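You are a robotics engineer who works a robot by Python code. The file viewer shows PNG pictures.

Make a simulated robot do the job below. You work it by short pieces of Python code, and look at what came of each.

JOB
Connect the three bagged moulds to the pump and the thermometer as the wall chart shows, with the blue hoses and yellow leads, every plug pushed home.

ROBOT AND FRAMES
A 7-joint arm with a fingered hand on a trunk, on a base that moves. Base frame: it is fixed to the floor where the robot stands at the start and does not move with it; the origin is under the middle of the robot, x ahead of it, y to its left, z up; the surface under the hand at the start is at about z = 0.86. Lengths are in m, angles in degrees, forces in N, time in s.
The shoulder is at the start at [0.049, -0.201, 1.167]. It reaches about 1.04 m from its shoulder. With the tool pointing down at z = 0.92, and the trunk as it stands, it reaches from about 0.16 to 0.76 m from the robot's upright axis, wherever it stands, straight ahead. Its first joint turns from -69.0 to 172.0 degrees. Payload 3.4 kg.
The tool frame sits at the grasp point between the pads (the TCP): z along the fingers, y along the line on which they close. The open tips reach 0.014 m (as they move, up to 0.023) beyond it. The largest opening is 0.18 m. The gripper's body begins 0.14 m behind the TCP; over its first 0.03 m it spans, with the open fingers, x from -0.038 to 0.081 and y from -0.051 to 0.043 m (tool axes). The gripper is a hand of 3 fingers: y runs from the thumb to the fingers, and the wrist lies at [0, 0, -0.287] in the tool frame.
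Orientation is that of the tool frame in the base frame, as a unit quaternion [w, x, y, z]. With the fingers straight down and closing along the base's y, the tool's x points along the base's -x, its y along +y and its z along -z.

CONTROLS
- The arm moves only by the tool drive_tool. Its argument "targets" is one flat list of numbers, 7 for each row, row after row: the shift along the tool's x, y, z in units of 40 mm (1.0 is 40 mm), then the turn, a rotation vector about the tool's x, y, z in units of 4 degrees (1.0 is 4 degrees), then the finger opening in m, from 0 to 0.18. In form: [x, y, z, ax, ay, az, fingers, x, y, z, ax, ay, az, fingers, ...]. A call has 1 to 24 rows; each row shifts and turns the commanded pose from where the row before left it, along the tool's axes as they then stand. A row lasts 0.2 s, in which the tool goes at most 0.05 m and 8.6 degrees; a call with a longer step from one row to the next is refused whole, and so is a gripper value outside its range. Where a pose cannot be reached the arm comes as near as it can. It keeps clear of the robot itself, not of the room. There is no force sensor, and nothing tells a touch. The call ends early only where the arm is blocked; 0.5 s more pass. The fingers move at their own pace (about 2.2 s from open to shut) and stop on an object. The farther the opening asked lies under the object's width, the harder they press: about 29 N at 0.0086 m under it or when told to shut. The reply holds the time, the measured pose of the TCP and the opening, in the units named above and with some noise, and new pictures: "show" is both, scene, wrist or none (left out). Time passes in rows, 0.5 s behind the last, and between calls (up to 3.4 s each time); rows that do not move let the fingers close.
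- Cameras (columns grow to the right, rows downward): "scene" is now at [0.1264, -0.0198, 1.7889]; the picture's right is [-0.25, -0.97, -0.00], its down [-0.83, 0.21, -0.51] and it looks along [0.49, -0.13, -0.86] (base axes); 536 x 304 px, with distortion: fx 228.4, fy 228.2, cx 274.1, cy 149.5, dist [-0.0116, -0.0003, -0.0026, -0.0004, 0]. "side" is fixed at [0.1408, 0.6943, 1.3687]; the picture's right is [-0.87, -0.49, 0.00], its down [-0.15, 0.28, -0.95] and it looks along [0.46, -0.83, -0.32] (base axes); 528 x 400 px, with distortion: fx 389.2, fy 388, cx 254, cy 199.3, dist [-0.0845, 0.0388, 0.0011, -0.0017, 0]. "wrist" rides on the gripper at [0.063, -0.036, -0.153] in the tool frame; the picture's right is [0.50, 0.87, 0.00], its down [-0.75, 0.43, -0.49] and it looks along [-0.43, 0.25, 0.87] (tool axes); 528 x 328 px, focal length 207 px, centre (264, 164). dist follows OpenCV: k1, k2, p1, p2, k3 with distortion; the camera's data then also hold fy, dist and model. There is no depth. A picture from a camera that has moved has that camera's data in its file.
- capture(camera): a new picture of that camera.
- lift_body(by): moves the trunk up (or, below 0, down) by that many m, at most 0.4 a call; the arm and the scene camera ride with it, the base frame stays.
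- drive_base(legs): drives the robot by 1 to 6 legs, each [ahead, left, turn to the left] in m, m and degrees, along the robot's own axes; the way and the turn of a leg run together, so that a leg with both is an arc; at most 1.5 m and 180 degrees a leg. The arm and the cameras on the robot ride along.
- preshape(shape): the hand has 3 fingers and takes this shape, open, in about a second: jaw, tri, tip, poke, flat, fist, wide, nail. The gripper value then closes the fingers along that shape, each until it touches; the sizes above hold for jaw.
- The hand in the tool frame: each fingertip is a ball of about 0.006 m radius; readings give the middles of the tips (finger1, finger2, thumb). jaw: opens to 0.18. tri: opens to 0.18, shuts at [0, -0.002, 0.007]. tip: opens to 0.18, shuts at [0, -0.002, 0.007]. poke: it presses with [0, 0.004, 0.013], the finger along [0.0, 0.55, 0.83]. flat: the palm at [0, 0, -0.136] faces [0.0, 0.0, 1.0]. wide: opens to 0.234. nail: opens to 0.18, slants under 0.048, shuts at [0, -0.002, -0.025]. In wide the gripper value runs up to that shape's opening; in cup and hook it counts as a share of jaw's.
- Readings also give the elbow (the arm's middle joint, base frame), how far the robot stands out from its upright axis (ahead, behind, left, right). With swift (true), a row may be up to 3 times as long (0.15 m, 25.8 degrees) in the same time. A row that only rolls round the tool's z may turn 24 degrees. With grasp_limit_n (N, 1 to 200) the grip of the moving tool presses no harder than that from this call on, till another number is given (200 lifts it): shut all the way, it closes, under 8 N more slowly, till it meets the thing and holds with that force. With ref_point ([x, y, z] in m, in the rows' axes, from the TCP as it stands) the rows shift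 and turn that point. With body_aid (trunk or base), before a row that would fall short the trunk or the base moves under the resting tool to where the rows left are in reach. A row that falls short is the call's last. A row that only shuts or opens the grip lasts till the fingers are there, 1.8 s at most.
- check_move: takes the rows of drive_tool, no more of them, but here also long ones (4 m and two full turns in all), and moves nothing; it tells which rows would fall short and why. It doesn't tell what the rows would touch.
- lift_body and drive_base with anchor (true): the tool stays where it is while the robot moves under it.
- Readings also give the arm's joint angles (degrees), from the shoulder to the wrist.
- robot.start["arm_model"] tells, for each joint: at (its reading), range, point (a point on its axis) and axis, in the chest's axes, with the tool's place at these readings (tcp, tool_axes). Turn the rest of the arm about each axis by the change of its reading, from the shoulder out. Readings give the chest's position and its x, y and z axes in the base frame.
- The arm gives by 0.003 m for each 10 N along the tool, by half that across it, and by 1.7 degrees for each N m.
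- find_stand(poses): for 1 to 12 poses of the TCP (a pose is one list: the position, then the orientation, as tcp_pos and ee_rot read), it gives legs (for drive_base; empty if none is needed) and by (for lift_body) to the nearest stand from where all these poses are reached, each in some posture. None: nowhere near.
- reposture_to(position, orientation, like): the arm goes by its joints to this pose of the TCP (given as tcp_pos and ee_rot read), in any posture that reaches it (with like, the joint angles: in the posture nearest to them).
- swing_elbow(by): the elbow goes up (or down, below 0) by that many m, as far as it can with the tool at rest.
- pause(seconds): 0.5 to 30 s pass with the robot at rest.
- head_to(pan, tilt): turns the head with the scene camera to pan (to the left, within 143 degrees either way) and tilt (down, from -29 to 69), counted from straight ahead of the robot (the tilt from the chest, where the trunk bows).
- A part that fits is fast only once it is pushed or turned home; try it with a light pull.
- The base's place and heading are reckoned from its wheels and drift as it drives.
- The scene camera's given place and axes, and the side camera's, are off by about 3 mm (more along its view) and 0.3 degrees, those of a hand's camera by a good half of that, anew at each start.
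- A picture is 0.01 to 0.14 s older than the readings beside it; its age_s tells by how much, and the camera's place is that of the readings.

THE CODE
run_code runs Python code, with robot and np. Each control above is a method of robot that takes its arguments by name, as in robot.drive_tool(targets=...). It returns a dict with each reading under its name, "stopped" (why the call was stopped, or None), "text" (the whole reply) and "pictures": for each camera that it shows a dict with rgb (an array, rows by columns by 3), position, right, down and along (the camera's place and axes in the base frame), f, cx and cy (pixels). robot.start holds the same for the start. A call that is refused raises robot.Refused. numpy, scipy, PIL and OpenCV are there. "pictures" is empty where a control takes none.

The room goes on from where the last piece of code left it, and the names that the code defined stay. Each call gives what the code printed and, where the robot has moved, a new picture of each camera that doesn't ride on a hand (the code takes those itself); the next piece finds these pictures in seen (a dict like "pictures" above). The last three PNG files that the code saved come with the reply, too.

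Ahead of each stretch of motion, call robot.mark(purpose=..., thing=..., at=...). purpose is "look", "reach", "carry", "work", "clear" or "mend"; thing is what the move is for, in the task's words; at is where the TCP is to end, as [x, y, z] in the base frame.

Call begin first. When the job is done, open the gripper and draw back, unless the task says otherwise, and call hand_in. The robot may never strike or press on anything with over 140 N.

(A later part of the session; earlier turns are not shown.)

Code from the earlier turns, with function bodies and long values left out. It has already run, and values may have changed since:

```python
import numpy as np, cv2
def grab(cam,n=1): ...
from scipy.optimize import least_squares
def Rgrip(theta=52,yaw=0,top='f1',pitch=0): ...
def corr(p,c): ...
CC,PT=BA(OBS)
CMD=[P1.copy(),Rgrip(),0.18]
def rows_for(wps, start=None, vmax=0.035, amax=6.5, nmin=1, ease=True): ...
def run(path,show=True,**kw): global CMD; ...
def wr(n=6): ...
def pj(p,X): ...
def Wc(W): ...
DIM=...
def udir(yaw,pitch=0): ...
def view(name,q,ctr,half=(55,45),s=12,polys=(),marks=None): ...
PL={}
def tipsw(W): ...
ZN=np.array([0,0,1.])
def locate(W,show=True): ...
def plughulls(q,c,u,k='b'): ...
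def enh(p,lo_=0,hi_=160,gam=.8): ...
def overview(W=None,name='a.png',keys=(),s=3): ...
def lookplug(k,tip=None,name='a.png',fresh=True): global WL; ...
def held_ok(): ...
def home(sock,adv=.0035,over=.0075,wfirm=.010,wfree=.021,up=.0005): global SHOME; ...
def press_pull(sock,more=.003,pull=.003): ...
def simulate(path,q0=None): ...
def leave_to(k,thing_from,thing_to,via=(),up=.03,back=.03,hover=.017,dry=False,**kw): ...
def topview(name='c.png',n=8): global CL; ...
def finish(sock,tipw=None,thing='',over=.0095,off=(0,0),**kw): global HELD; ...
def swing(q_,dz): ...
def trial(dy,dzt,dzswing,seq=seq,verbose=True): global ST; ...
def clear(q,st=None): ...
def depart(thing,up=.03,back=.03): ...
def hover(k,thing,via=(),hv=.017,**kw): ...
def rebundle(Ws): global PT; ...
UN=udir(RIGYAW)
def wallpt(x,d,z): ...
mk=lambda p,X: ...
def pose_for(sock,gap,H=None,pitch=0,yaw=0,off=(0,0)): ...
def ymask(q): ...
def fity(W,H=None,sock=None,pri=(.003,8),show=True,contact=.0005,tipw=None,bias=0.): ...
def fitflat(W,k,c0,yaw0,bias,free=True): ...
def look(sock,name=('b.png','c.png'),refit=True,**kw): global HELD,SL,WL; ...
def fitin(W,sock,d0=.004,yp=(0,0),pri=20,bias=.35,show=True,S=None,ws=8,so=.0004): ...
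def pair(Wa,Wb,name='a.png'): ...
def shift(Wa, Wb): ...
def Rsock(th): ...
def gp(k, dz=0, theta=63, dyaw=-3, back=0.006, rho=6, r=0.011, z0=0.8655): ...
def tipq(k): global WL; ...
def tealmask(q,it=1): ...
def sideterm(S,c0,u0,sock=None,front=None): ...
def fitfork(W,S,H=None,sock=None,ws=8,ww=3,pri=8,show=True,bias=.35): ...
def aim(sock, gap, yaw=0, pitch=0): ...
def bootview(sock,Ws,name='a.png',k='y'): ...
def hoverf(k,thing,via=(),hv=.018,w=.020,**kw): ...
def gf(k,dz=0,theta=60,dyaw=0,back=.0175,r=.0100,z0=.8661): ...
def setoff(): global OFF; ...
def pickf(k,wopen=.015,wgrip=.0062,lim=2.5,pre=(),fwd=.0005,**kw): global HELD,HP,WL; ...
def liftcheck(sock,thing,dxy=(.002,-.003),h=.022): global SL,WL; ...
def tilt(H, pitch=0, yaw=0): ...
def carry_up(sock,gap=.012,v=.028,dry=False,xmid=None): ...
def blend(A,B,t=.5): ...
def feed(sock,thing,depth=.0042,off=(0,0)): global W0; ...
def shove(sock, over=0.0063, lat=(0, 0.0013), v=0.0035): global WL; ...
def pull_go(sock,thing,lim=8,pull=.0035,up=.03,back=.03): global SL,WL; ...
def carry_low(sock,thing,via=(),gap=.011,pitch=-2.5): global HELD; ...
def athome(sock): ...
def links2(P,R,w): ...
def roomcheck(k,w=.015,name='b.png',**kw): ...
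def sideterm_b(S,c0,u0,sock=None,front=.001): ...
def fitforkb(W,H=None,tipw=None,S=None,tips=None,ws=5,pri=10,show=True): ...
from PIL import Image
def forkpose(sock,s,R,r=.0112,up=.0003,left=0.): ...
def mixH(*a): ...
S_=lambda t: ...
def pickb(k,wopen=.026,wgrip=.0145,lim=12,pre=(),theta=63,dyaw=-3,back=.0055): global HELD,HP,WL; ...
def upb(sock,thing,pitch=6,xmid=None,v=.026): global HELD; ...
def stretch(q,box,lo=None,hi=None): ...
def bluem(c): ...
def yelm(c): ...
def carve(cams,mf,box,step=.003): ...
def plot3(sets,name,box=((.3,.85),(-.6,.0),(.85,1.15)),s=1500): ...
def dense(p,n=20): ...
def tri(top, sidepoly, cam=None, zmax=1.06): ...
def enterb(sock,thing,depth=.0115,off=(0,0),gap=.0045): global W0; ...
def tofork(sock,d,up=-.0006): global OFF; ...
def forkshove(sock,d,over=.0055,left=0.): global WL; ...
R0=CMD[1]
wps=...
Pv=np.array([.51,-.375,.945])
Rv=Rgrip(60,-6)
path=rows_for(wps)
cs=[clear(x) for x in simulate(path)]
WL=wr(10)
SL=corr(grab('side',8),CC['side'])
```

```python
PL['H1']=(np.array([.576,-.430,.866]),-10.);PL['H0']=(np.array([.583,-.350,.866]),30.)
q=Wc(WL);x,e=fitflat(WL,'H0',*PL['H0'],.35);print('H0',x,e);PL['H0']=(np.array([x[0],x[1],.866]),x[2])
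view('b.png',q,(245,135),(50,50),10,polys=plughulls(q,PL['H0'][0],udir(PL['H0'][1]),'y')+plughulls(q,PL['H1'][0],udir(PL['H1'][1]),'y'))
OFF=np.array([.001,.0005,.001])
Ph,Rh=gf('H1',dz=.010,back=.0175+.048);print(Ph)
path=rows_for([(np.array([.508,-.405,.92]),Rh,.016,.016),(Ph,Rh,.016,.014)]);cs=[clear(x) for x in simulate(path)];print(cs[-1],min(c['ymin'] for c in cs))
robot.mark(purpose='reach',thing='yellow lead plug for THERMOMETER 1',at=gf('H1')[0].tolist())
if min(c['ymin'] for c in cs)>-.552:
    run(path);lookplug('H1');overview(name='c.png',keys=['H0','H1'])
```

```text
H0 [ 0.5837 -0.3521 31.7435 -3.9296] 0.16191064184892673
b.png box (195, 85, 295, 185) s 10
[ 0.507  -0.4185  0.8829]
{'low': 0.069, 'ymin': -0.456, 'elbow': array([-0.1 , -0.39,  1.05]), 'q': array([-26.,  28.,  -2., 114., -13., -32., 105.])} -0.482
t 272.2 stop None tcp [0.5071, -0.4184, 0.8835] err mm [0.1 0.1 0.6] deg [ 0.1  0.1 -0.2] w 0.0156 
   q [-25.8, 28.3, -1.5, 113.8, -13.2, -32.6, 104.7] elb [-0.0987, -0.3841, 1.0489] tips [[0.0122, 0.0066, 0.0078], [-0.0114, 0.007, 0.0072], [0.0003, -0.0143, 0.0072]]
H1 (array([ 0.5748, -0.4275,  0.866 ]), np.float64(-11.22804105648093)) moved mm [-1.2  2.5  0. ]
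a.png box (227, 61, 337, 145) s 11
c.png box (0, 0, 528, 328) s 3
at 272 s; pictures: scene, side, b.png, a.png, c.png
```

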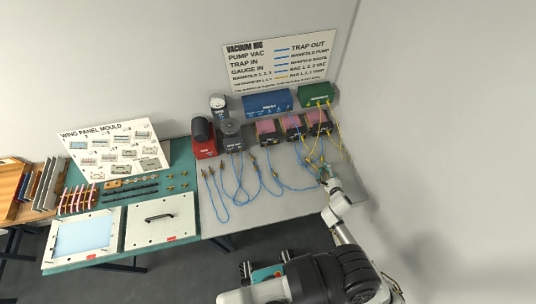

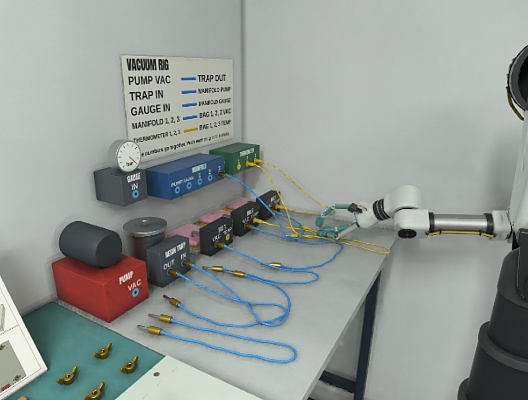

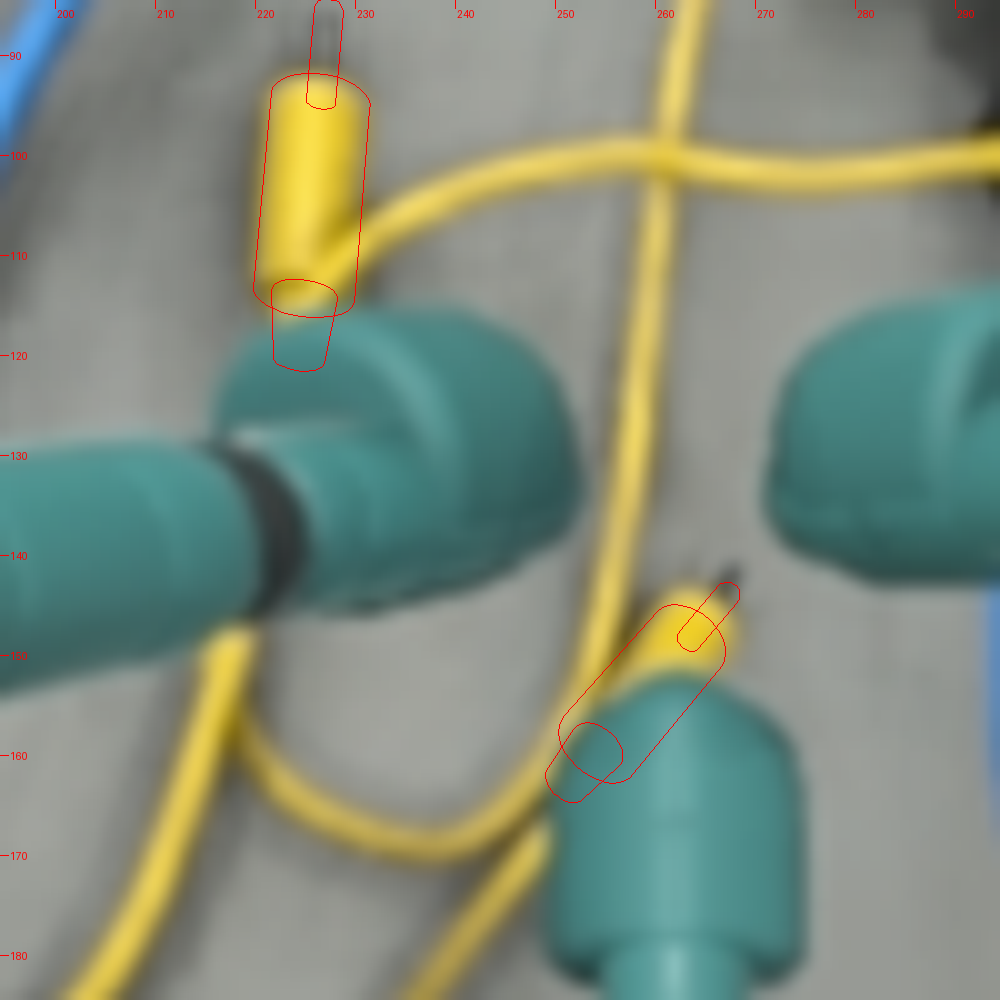

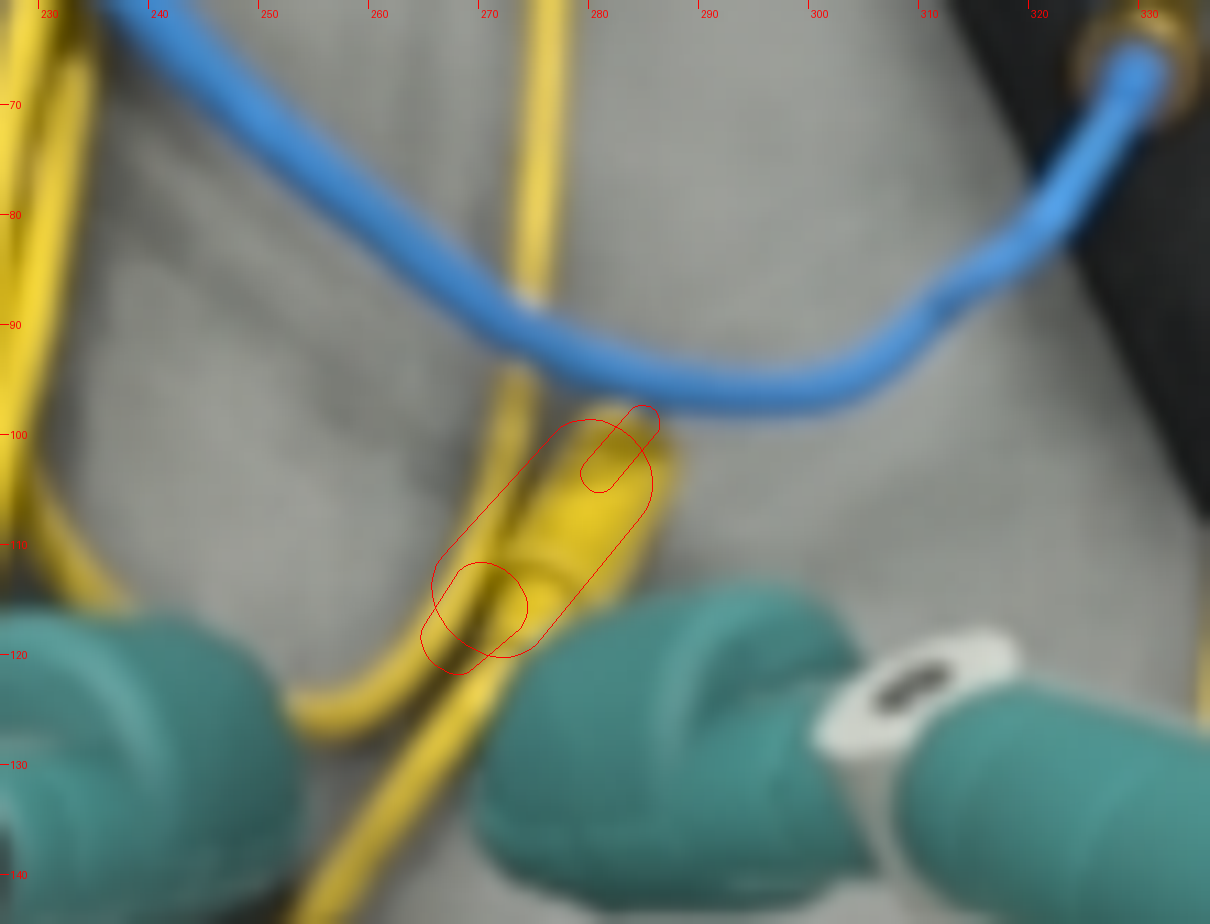

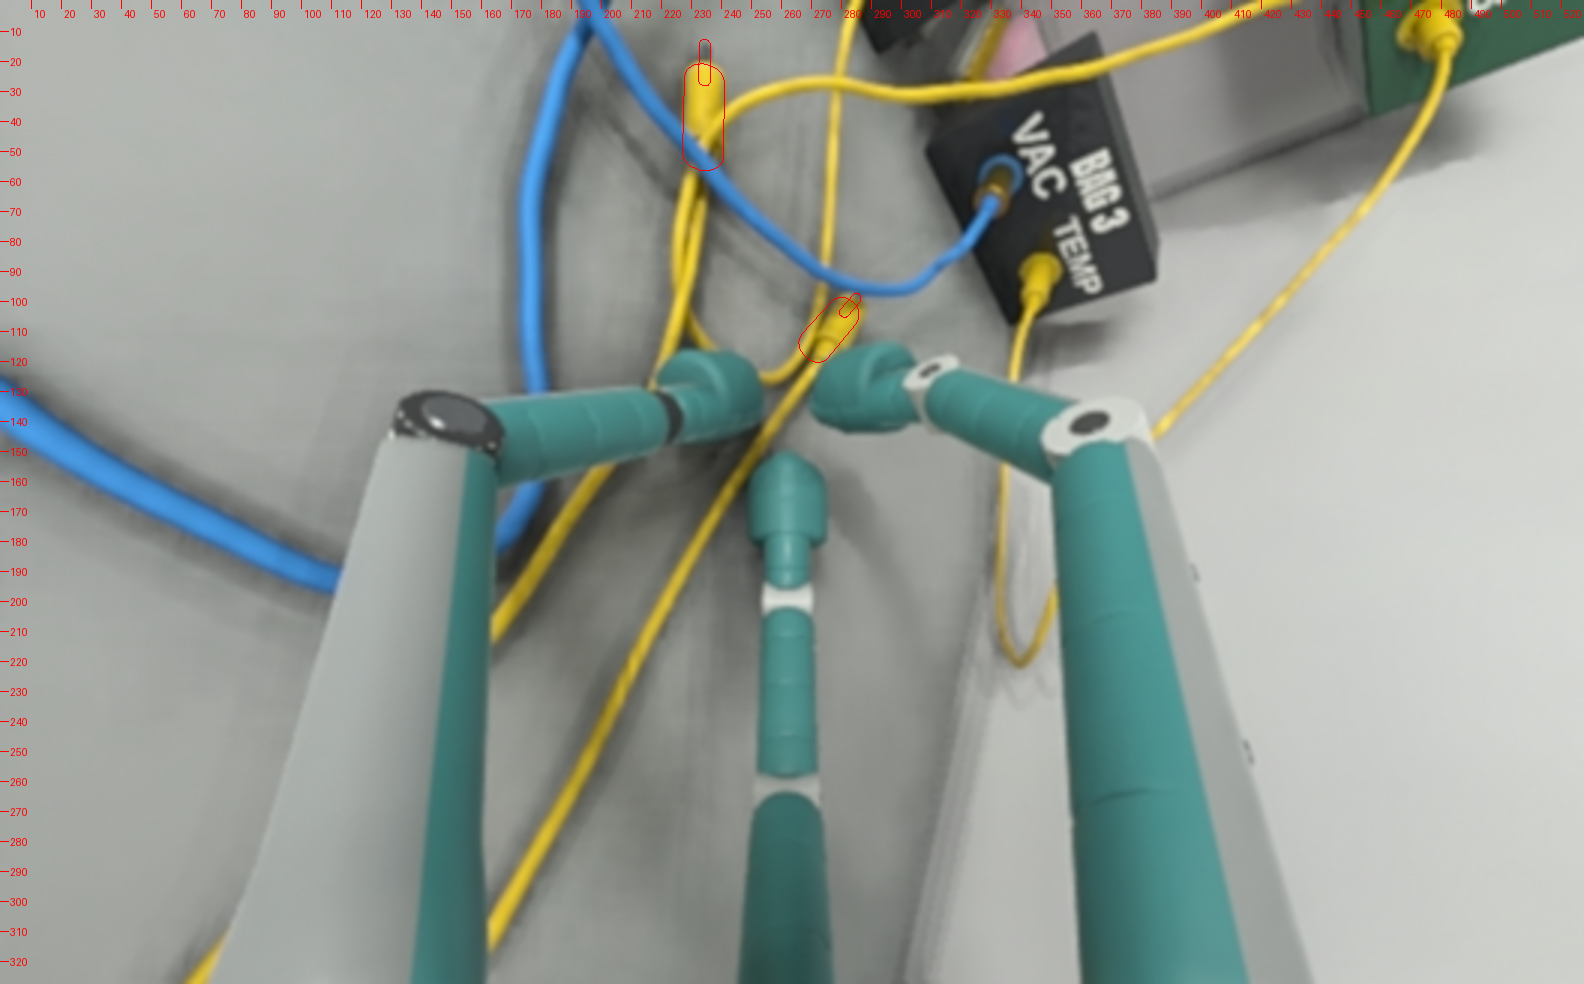

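```python
q=Wc(WL)
def unp(q,uv,z):
    uv=np.atleast_2d(np.array(uv,float));d=q['along']+np.outer((uv[:,0]-q['cx'])/q['f'],q['right'])+np.outer((uv[:,1]-q['cy'])/q['f'],q['down']);return q['position']+d*((z-q['position'][2])/d[:,2])[:,None]
pr=unp(q,[(275.6,114.6),(282.7,102.6)],.866);print(pr,np.linalg.norm(pr[1]-pr[0]));yaw=np.degrees(np.arctan2(*(pr[1]-pr[0])[[1,0]]));PL['H1']=(pr.mean(0),yaw);print(PL['H1'])
print('G',unp(q,[(273.3,98),(271,108),(266,119),(261,124),(255,125.5),(237,116),(231,107)],.8617).round(4))
print('H1 wire',unp(q,[(270,123),(262,133),(255,143),(245,160),(230,185),(212,220)],.8617).round(4))
print('H0 wire',unp(q,[(227,95),(222,118),(200,160),(180,187),(165,210)],.8617).round(4))
print('tips',tipsw(WL).round(4))
view('a.png',enh(q,0,220),(272,115),(30,25),18,polys=plughulls(q,PL['H1'][0],udir(PL['H1'][1]),'y'))
```

```text
[[ 0.5687 -0.43    0.866 ]
 [ 0.5919 -0.4317  0.866 ]] 0.023224245131746063
(array([ 0.5803, -0.4309,  0.866 ]), np.float64(-4.279502110412864))
G [[ 0.5881 -0.4206  0.8617]
 [ 0.5745 -0.4239  0.8617]
 [ 0.5571 -0.4245  0.8617]
 [ 0.5465 -0.4219  0.8617]
 [ 0.5385 -0.4166  0.8617]
 [ 0.5286 -0.3958  0.8617]
 [ 0.5301 -0.3868  0.8617]]
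H1 wire [[ 0.5583 -0.4313  0.8617]
 [ 0.5395 -0.4278  0.8617]
 [ 0.5236 -0.4257  0.8617]
 [ 0.5013 -0.4243  0.8617]
 [ 0.4732 -0.4223  0.8617]
 [ 0.4425 -0.4224  0.8617]]
H0 wire [[ 0.5356 -0.3779  0.8617]
 [ 0.5142 -0.3857  0.8617]
 [ 0.4725 -0.3899  0.8617]
 [ 0.4483 -0.3887  0.8617]
 [ 0.4315 -0.3889  0.8617]]
tips [[ 0.5211 -0.4201  0.8915]
 [ 0.5084 -0.4302  0.8742]
 [ 0.5124 -0.4062  0.8738]]
a.png box (242, 90, 302, 140) s 18
at 272 s; pictures: a.png
```

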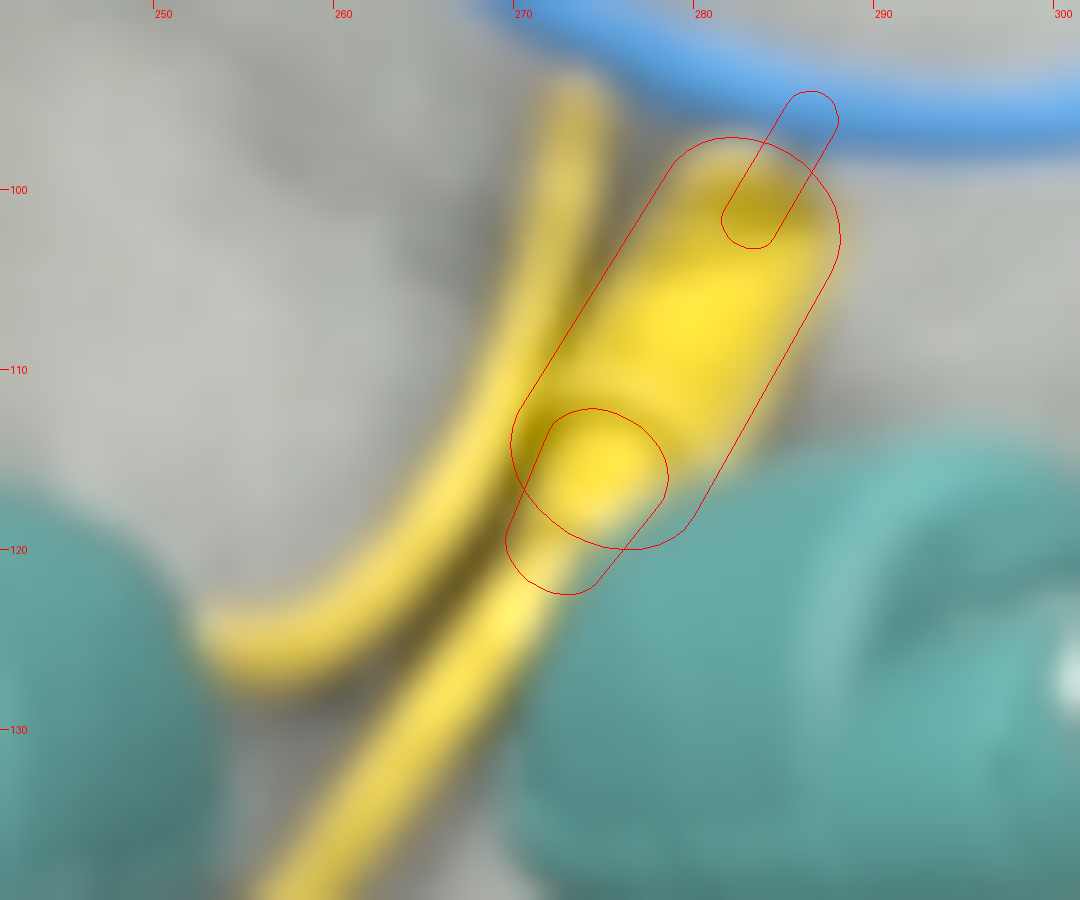

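```python
PL['H1']=(np.array([.5805,-.4312,.866]),-5.);setoff()
Pg,Rg=gf('H1',back=.020);u=udir(-5);Pa=Pg-u*.044
run(rows_for([(Pa+ZN*.0012,Rg,.015,.007),(Pg+ZN*.0008,Rg,.015,.008)]),grasp_limit_n=2.5)
tipq('H1');overview(name='c.png',keys=['H0','H1'])
```

```text
OFF [0.6656 0.6415 0.4869]
t 274.6 stop None tcp [0.5563, -0.4295, 0.8764] err mm [-0.1  0.3  2.2] deg [ 0.1 -0.1  0. ] w 0.0152 
   q [-18.9, 35.2, -5.3, 106.4, -5.2, -28.1, 102.4] elb [-0.0511, -0.4202, 1.0597] tips [[0.0122, 0.0066, 0.0078], [-0.0111, 0.0065, 0.0072], [0.0004, -0.0134, 0.0071]]
fit-cmd mm [ 0.8 -0.1  2.4] deg [ 0.12 -0.13  0.1 ]
along [ -9.7 -20.3 -20.4] left [ -0.3 -11.9  11.1] z [884.8 867.5 867.6]
a.png box (225, 100, 305, 170) s 12
c.png box (0, 0, 528, 328) s 3
at 275 s; pictures: scene, side, a.png, c.png
```

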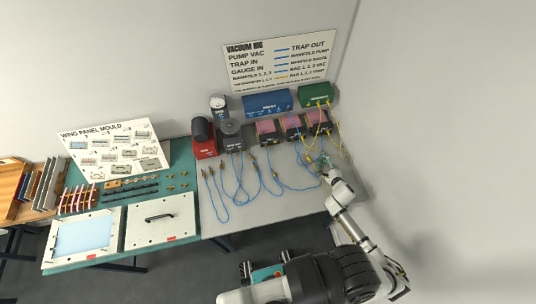

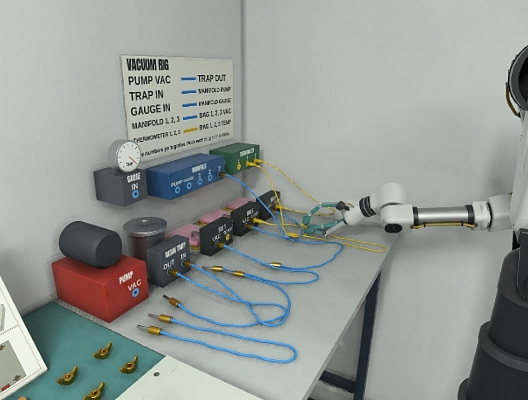

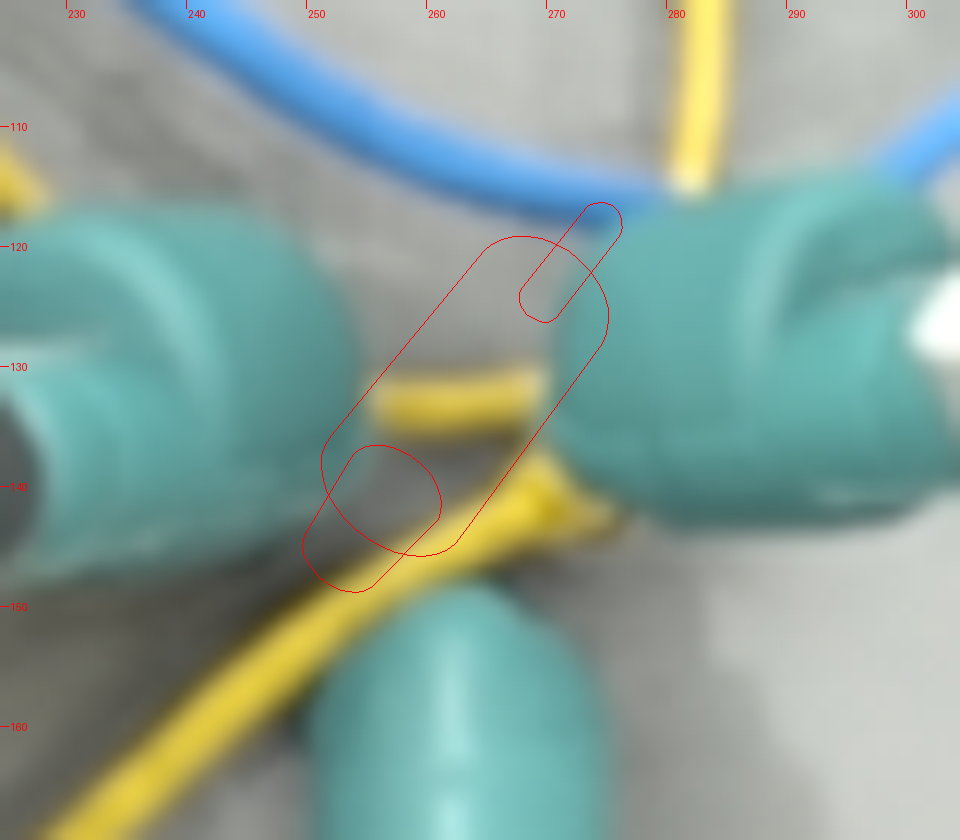

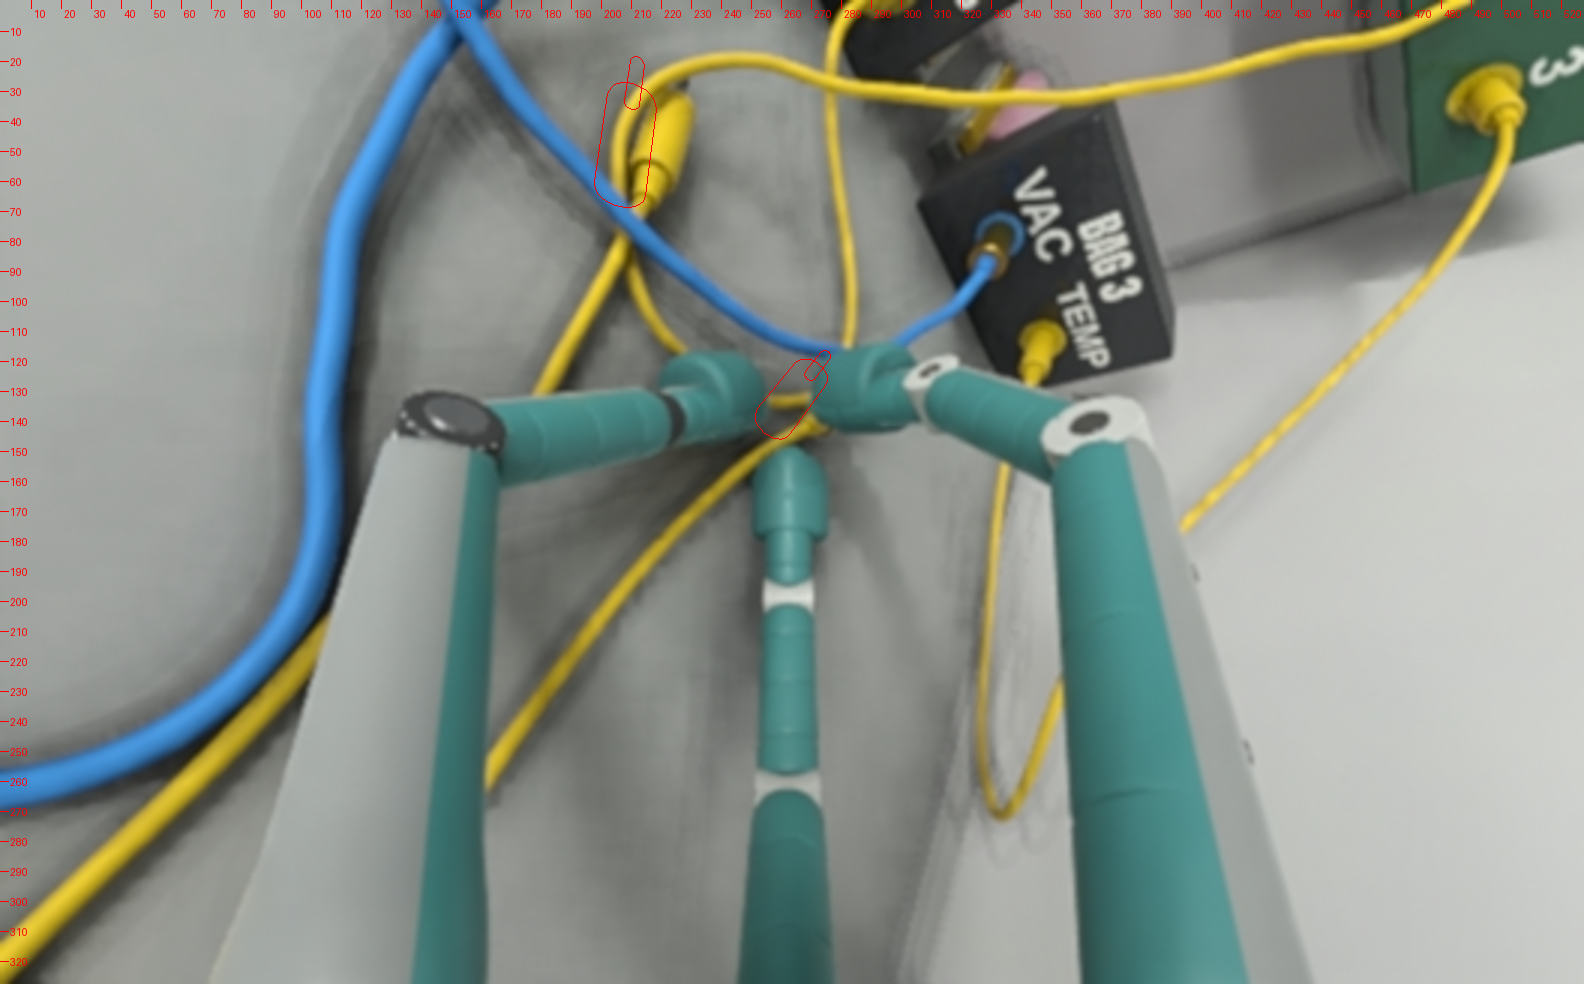

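```python
q=Wc(WL);print('boot end',unp(q,[(270,141.5)],.8655).round(4),'wire',unp(q,[(262,146),(254,151),(244,158),(232,168)],.863).round(4))
print('G',unp(q,[(210,85),(215,103),(227,116),(256,133),(268,132),(283,113),(284,95)],.8617).round(4))
CL=corr(grab('scene',16),CC['scene']);SL=corr(grab('side',12),CC['side'])
view('a.png',CL,pj(CL,np.array([[.58,-.42,.866]]))[0],(25,22),22);view('b.png',SL,(300,228),(35,22),20)
```

```text
boot end [[ 0.5808 -0.4429  0.8655]] wire [[ 0.5711 -0.4393  0.863 ]
 [ 0.5594 -0.4347  0.863 ]
 [ 0.5457 -0.43    0.863 ]
 [ 0.5303 -0.4258  0.863 ]]
G [[ 0.5663 -0.372   0.8617]
 [ 0.5591 -0.3836  0.8617]
 [ 0.5607 -0.397   0.8617]
 [ 0.5761 -0.4274  0.8617]
 [ 0.5906 -0.4379  0.8617]
 [ 0.6293 -0.4419  0.8617]
 [ 0.6493 -0.4308  0.8617]]
a.png box (294, 135, 344, 179) s 22
b.png box (265, 206, 335, 250) s 20
at 275 s; pictures: a.png, b.png
```

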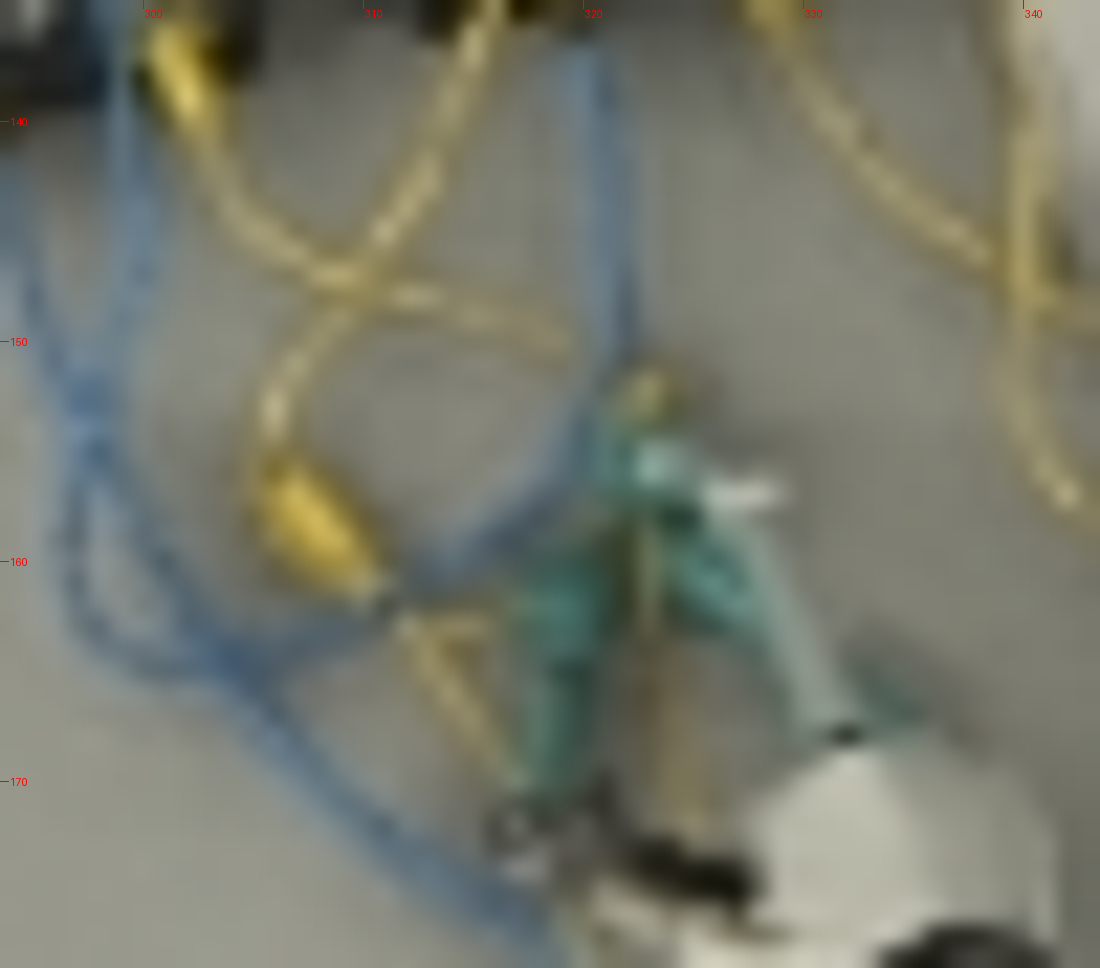

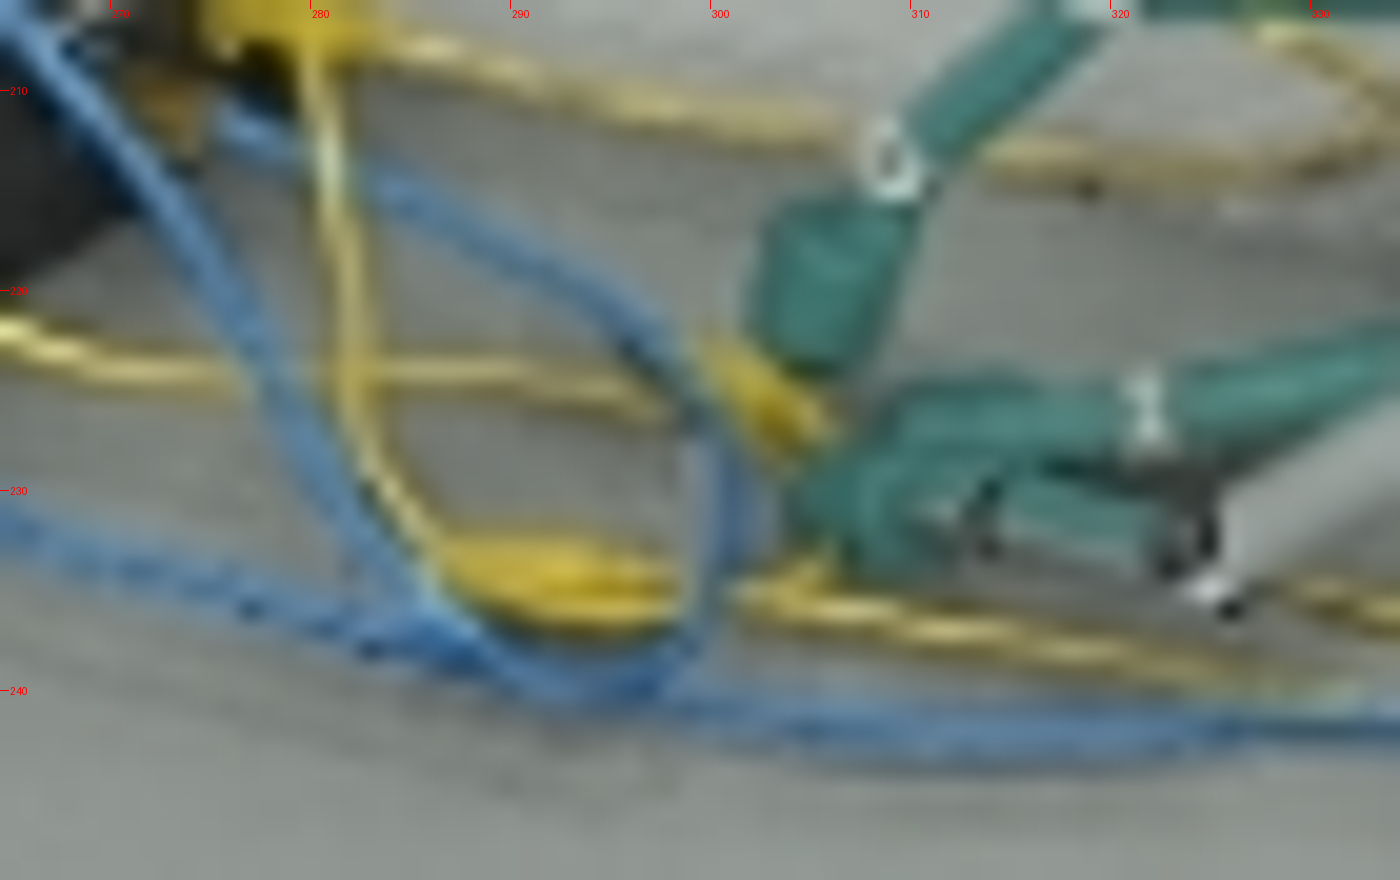

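```python
def unpd(cam,uv,z):
    out=[]
    for p in np.atleast_2d(uv):
        s=least_squares(lambda x:pj(cam,np.array([[x[0],x[1],z]]))[0]-p,[.58,-.4],x_scale=.01);out.append([*s.x,z])
    return np.array(out)
print(unpd(SL,[(304.3,226.6),(300.6,223.6)],.866).round(4),unpd(CL,[(323,152.3)],.866).round(4))
for i,(c,yaw) in enumerate([((.585,-.452),-40),((.598,-.452),-28)]):
    hs=lambda cam:plughulls(cam,np.array([*c,.866]),udir(yaw),'y')
    M=Image.new('RGB',(1800,600))
    M.paste(view('t.png',enh(q,0,200),(275,135),(20,20),15,polys=hs(q)),(0,0));M.paste(view('t.png',SL,(302,225),(10,10),30,polys=hs(SL)),(600,0));M.paste(view('t.png',CL,(322,154),(10,10),30,polys=hs(CL)),(1200,0));M.save('ab'[i]+'.png')
```

```text
[[ 0.5797 -0.4404  0.866 ]
 [ 0.6009 -0.4591  0.866 ]] [[ 0.6054 -0.452   0.866 ]]
t.png box (255, 115, 295, 155) s 15
t.png box (292, 215, 312, 235) s 30
t.png box (312, 144, 332, 164) s 30
t.png box (255, 115, 295, 155) s 15
t.png box (292, 215, 312, 235) s 30
t.png box (312, 144, 332, 164) s 30
at 275 s; pictures: a.png, t.png, b.png
```

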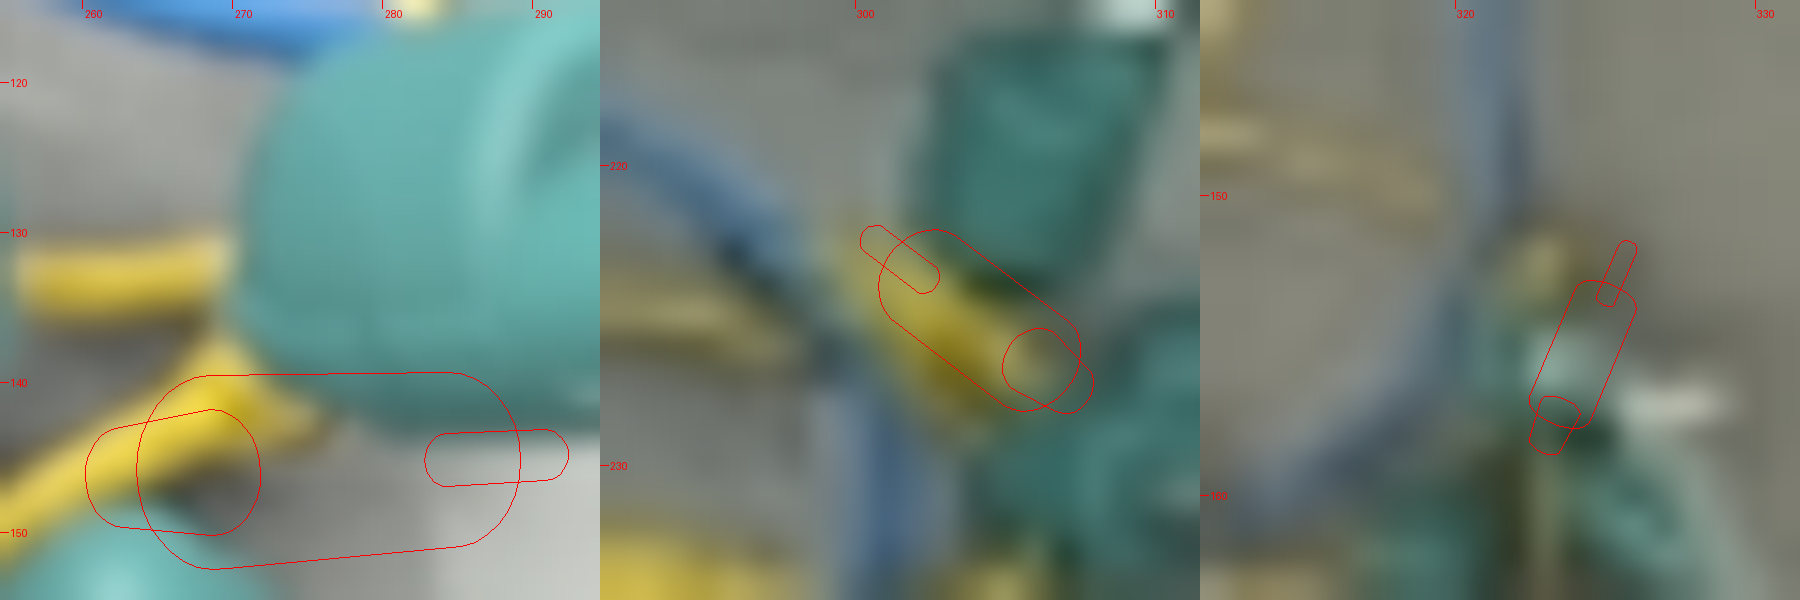

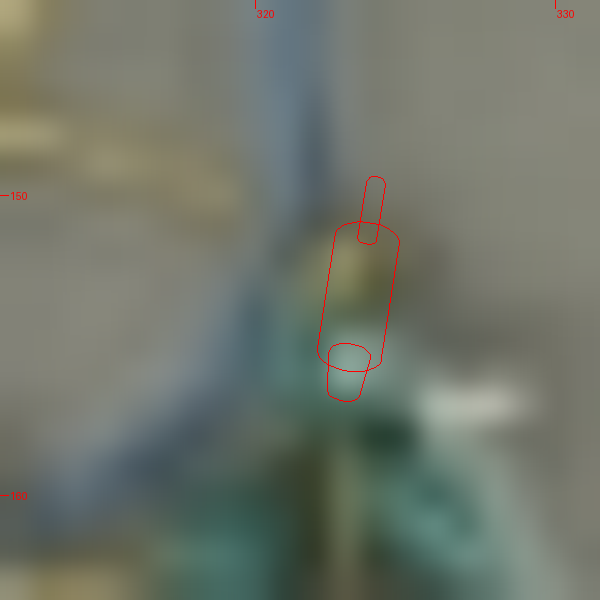

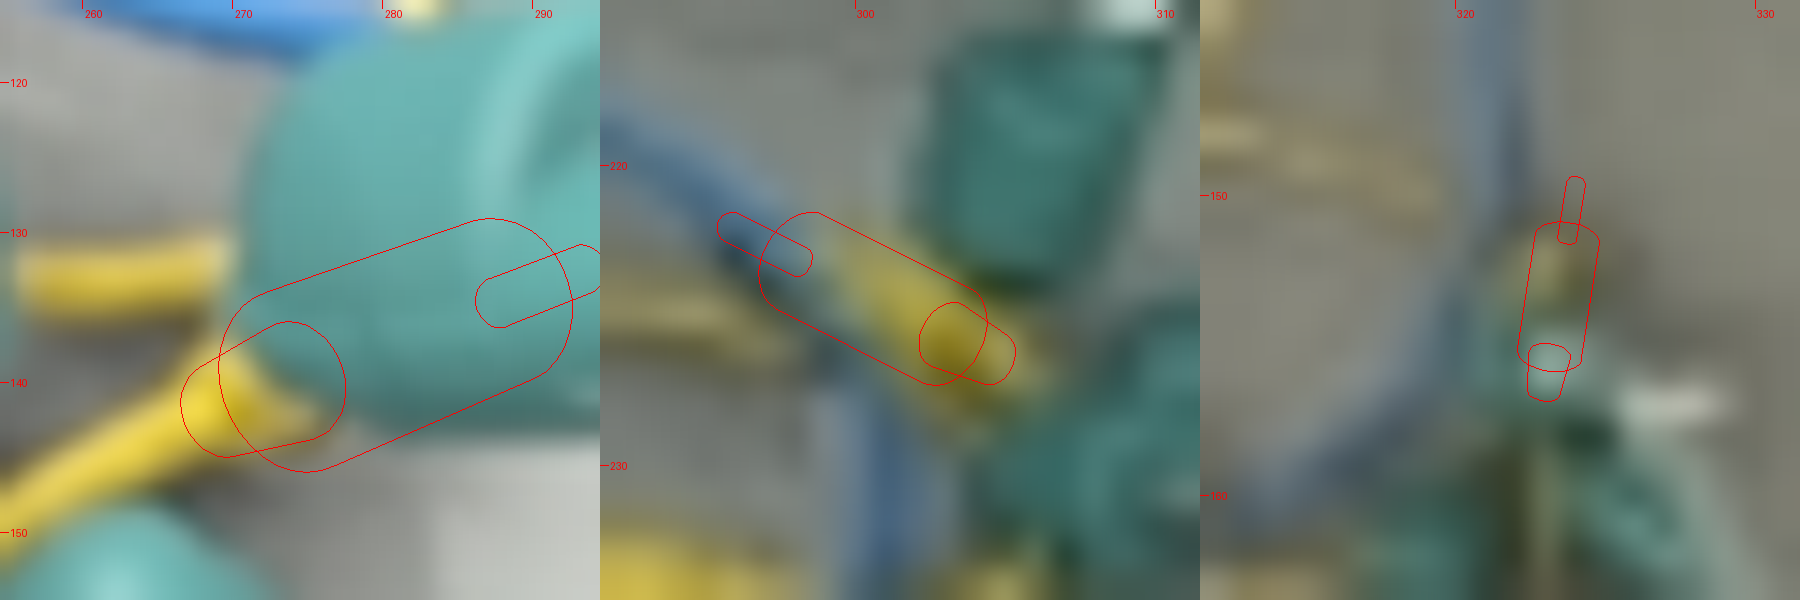

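```python
PL['H1']=(np.array([.593,-.449,.866]),-29.)
Ph,Rh=gf('H1',dz=.008,back=.0175+.014);print(Ph,CMD[0])
robot.mark(purpose='mend',thing='yellow lead plug for THERMOMETER 1',at=gf('H1')[0].tolist())
path=rows_for([(CMD[0]+[-.002,0,.007],CMD[1],.020,.006),(Ph,Rh,.020,.01)]);cs=[clear(x) for x in simulate(path)];print(cs[-1])
run(path);WL=wr(8);q=locate(WL)
view('a.png',enh(q,0,200),(270,125),(35,30),16,polys=plughulls(q,PL['H1'][0],udir(PL['H1'][1]),'y'));overview(name='c.png')
```

```text
[ 0.5617 -0.4326  0.8814] [ 0.5564 -0.4298  0.8742]
{'low': 0.064, 'ymin': -0.375, 'elbow': array([-0.02, -0.28,  0.99]), 'q': array([-10.,  12.,  -2., 104., -30., -46., 109.])}
t 276.4 stop None tcp [0.5623, -0.4344, 0.8818] err mm [ 0.6 -1.8  0.4] deg [0.1 0.  0. ] w 0.0208 
   q [-10.1, 12.8, -2.1, 104.4, -29.6, -46.6, 110.3] elb [-0.0139, -0.2866, 0.9949] tips [[0.0141, 0.0078, 0.0085], [-0.0137, 0.0079, 0.0064], [-0.0003, -0.0166, 0.0072]]
fit-cmd mm [ 0.3 -0.6  0.4] deg [ 0.11 -0.01  0.06]
a.png box (235, 95, 305, 155) s 16
c.png box (0, 0, 528, 328) s 3
at 276 s; pictures: scene, side, a.png, c.png
```

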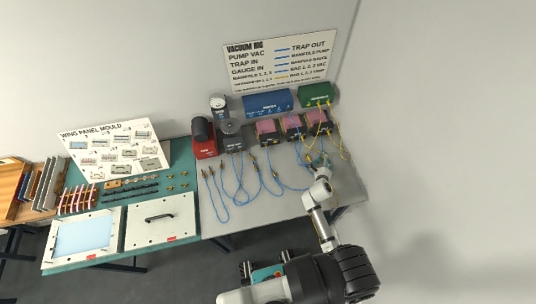

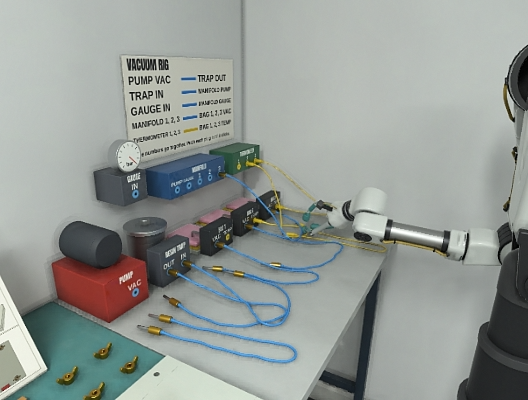

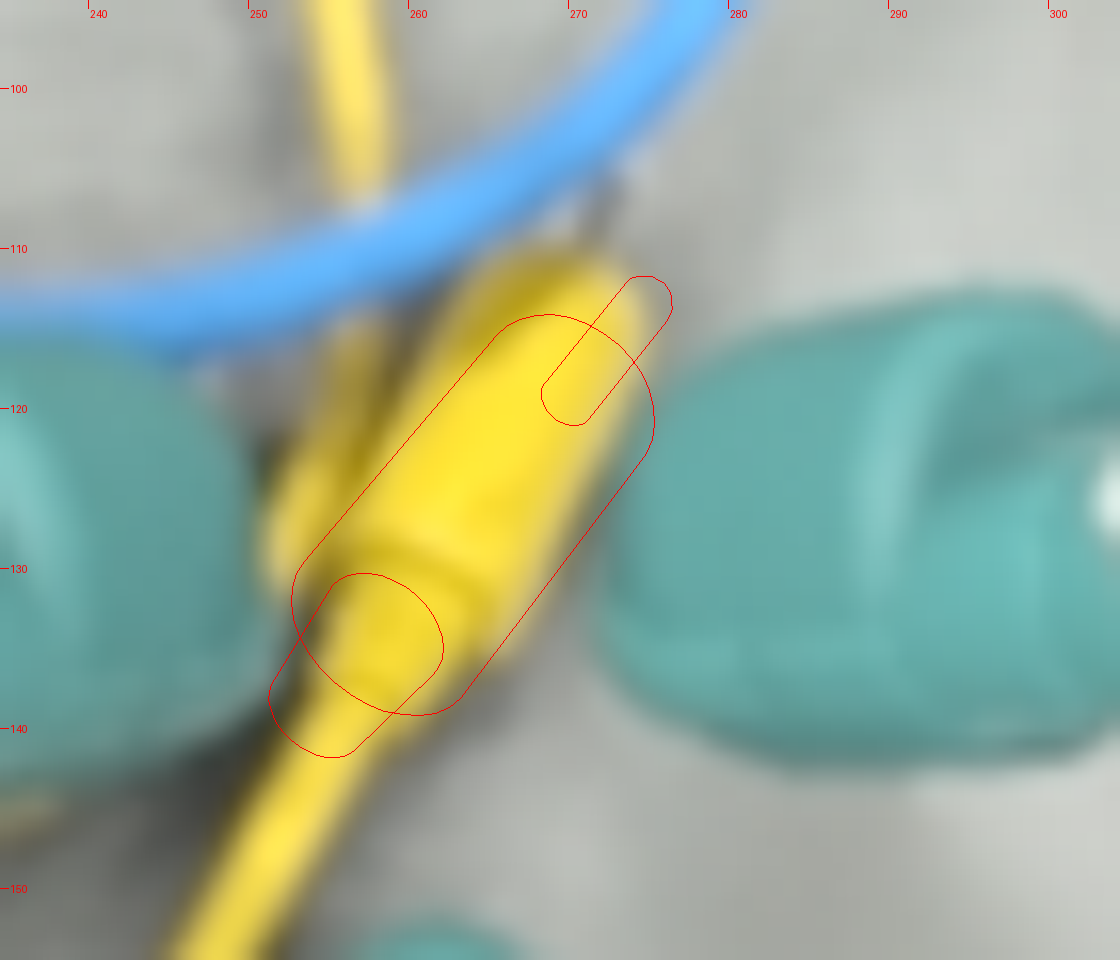

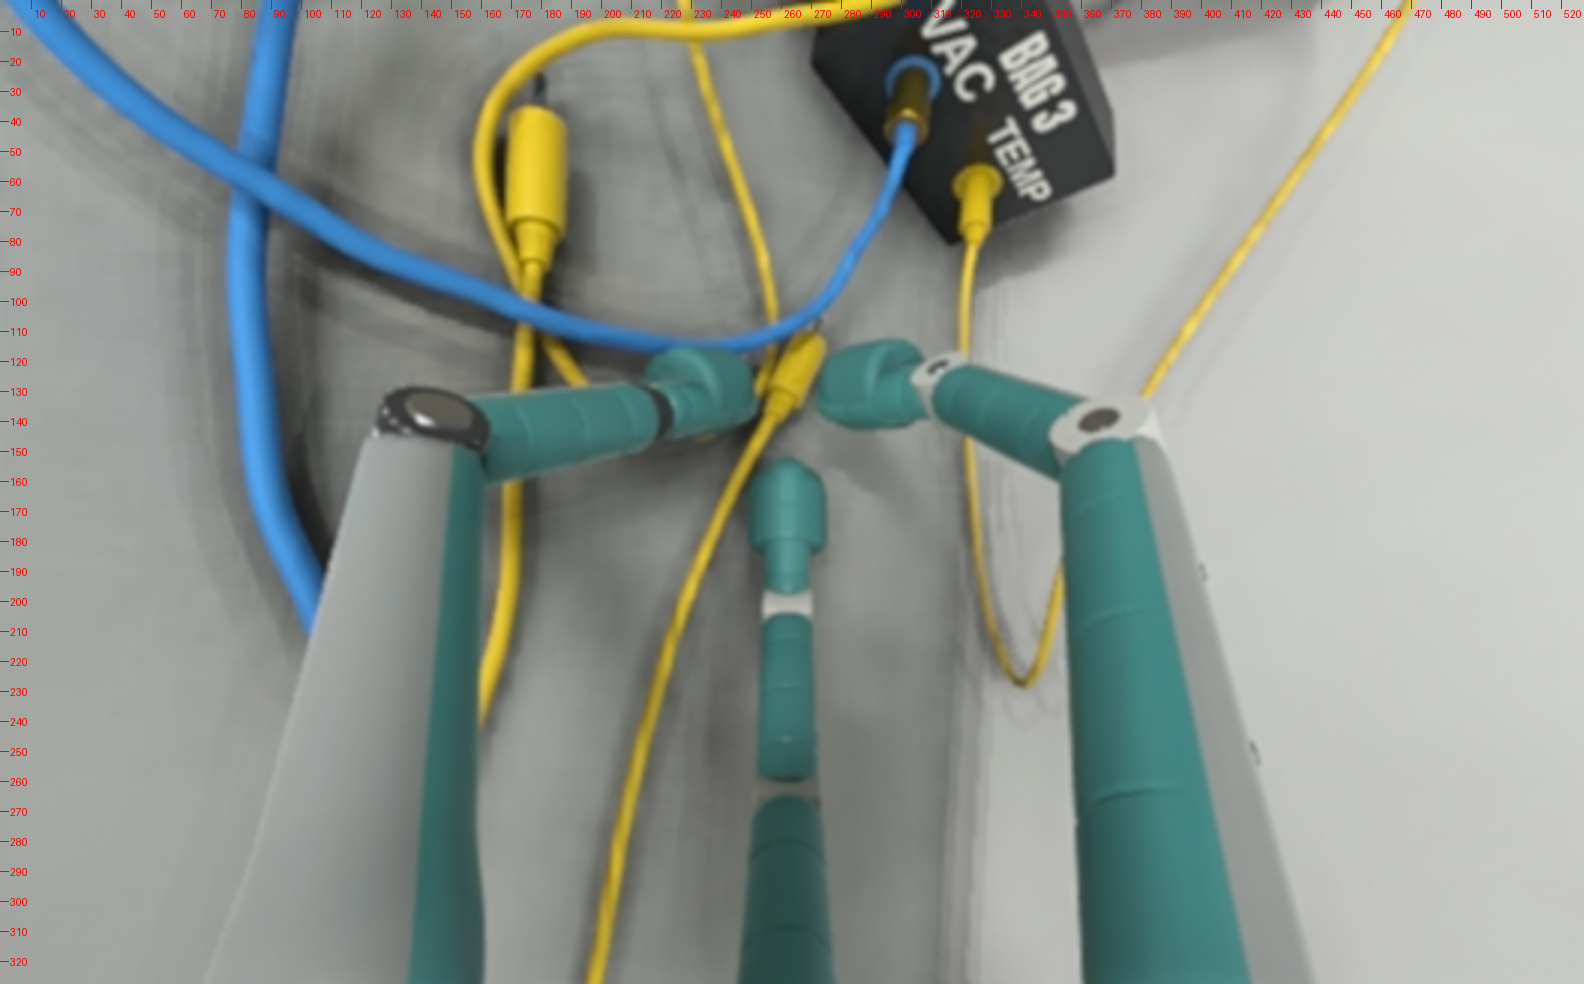

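```python
def fitpts(q,k,rear,front,tip=None,kk='y'):
    D=DIM[kk];z=.86+D['R'];c0,y0=PL[k]
    def f(x):
        c=np.array([x[0],x[1],z]);u=udir(x[2]);r=[pj(q,c-u*D['L']/2)[0]-rear,pj(q,c+u*D['L']/2)[0]-front]
        if tip is not None: r.append((pj(q,c+u*(D['L']/2+D['PL']-D['PR']))[0]-tip)*.7)
        return np.concatenate(r)
    s=least_squares(f,[c0[0],c0[1],y0],x_scale=[.001,.001,1]);print(k,s.x,s.fun.round(1));PL[k]=(np.array([s.x[0],s.x[1],z]),s.x[2])
fitpts(q,'H1',(260.4,133),(268.7,114.9),(272.3,107))
view('a.png',enh(q,0,200),(270,125),(35,30),16,polys=plughulls(q,PL['H1'][0],udir(PL['H1'][1]),'y'))
c,yaw=PL['H1'];u=udir(yaw);v=np.cross(ZN,u);g=unp(q,[(257,116),(253,128),(235,145),(190,125)],.8617)-c;print('G along/left',np.c_[g@u,g@v].round(4))
PL['H0']=(np.array([.59,-.362,.866]),15.);fitpts(q,'H0',(178.3,76),(178.5,40),(179.3,26))
view('b.png',enh(q,0,200),(180,65),(45,50),10,polys=plughulls(q,PL['H0'][0],udir(PL['H0'][1]),'y'))
```

```text
H1 [  0.596   -0.4488 -17.1423] [-0.1  0.1  0.1 -0.2 -0.   0.1]
a.png box (235, 95, 305, 155) s 16
G along/left [[ 0.003   0.009 ]
 [-0.0117  0.007 ]
 [-0.0407  0.0155]
 [-0.056   0.0544]]
H0 [ 0.5975 -0.3578 15.7151] [-0.1 -0.2  0.2  0.6 -0.2 -0.6]
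b.png box (135, 15, 225, 115) s 10
at 276 s; pictures: a.png, b.png
```

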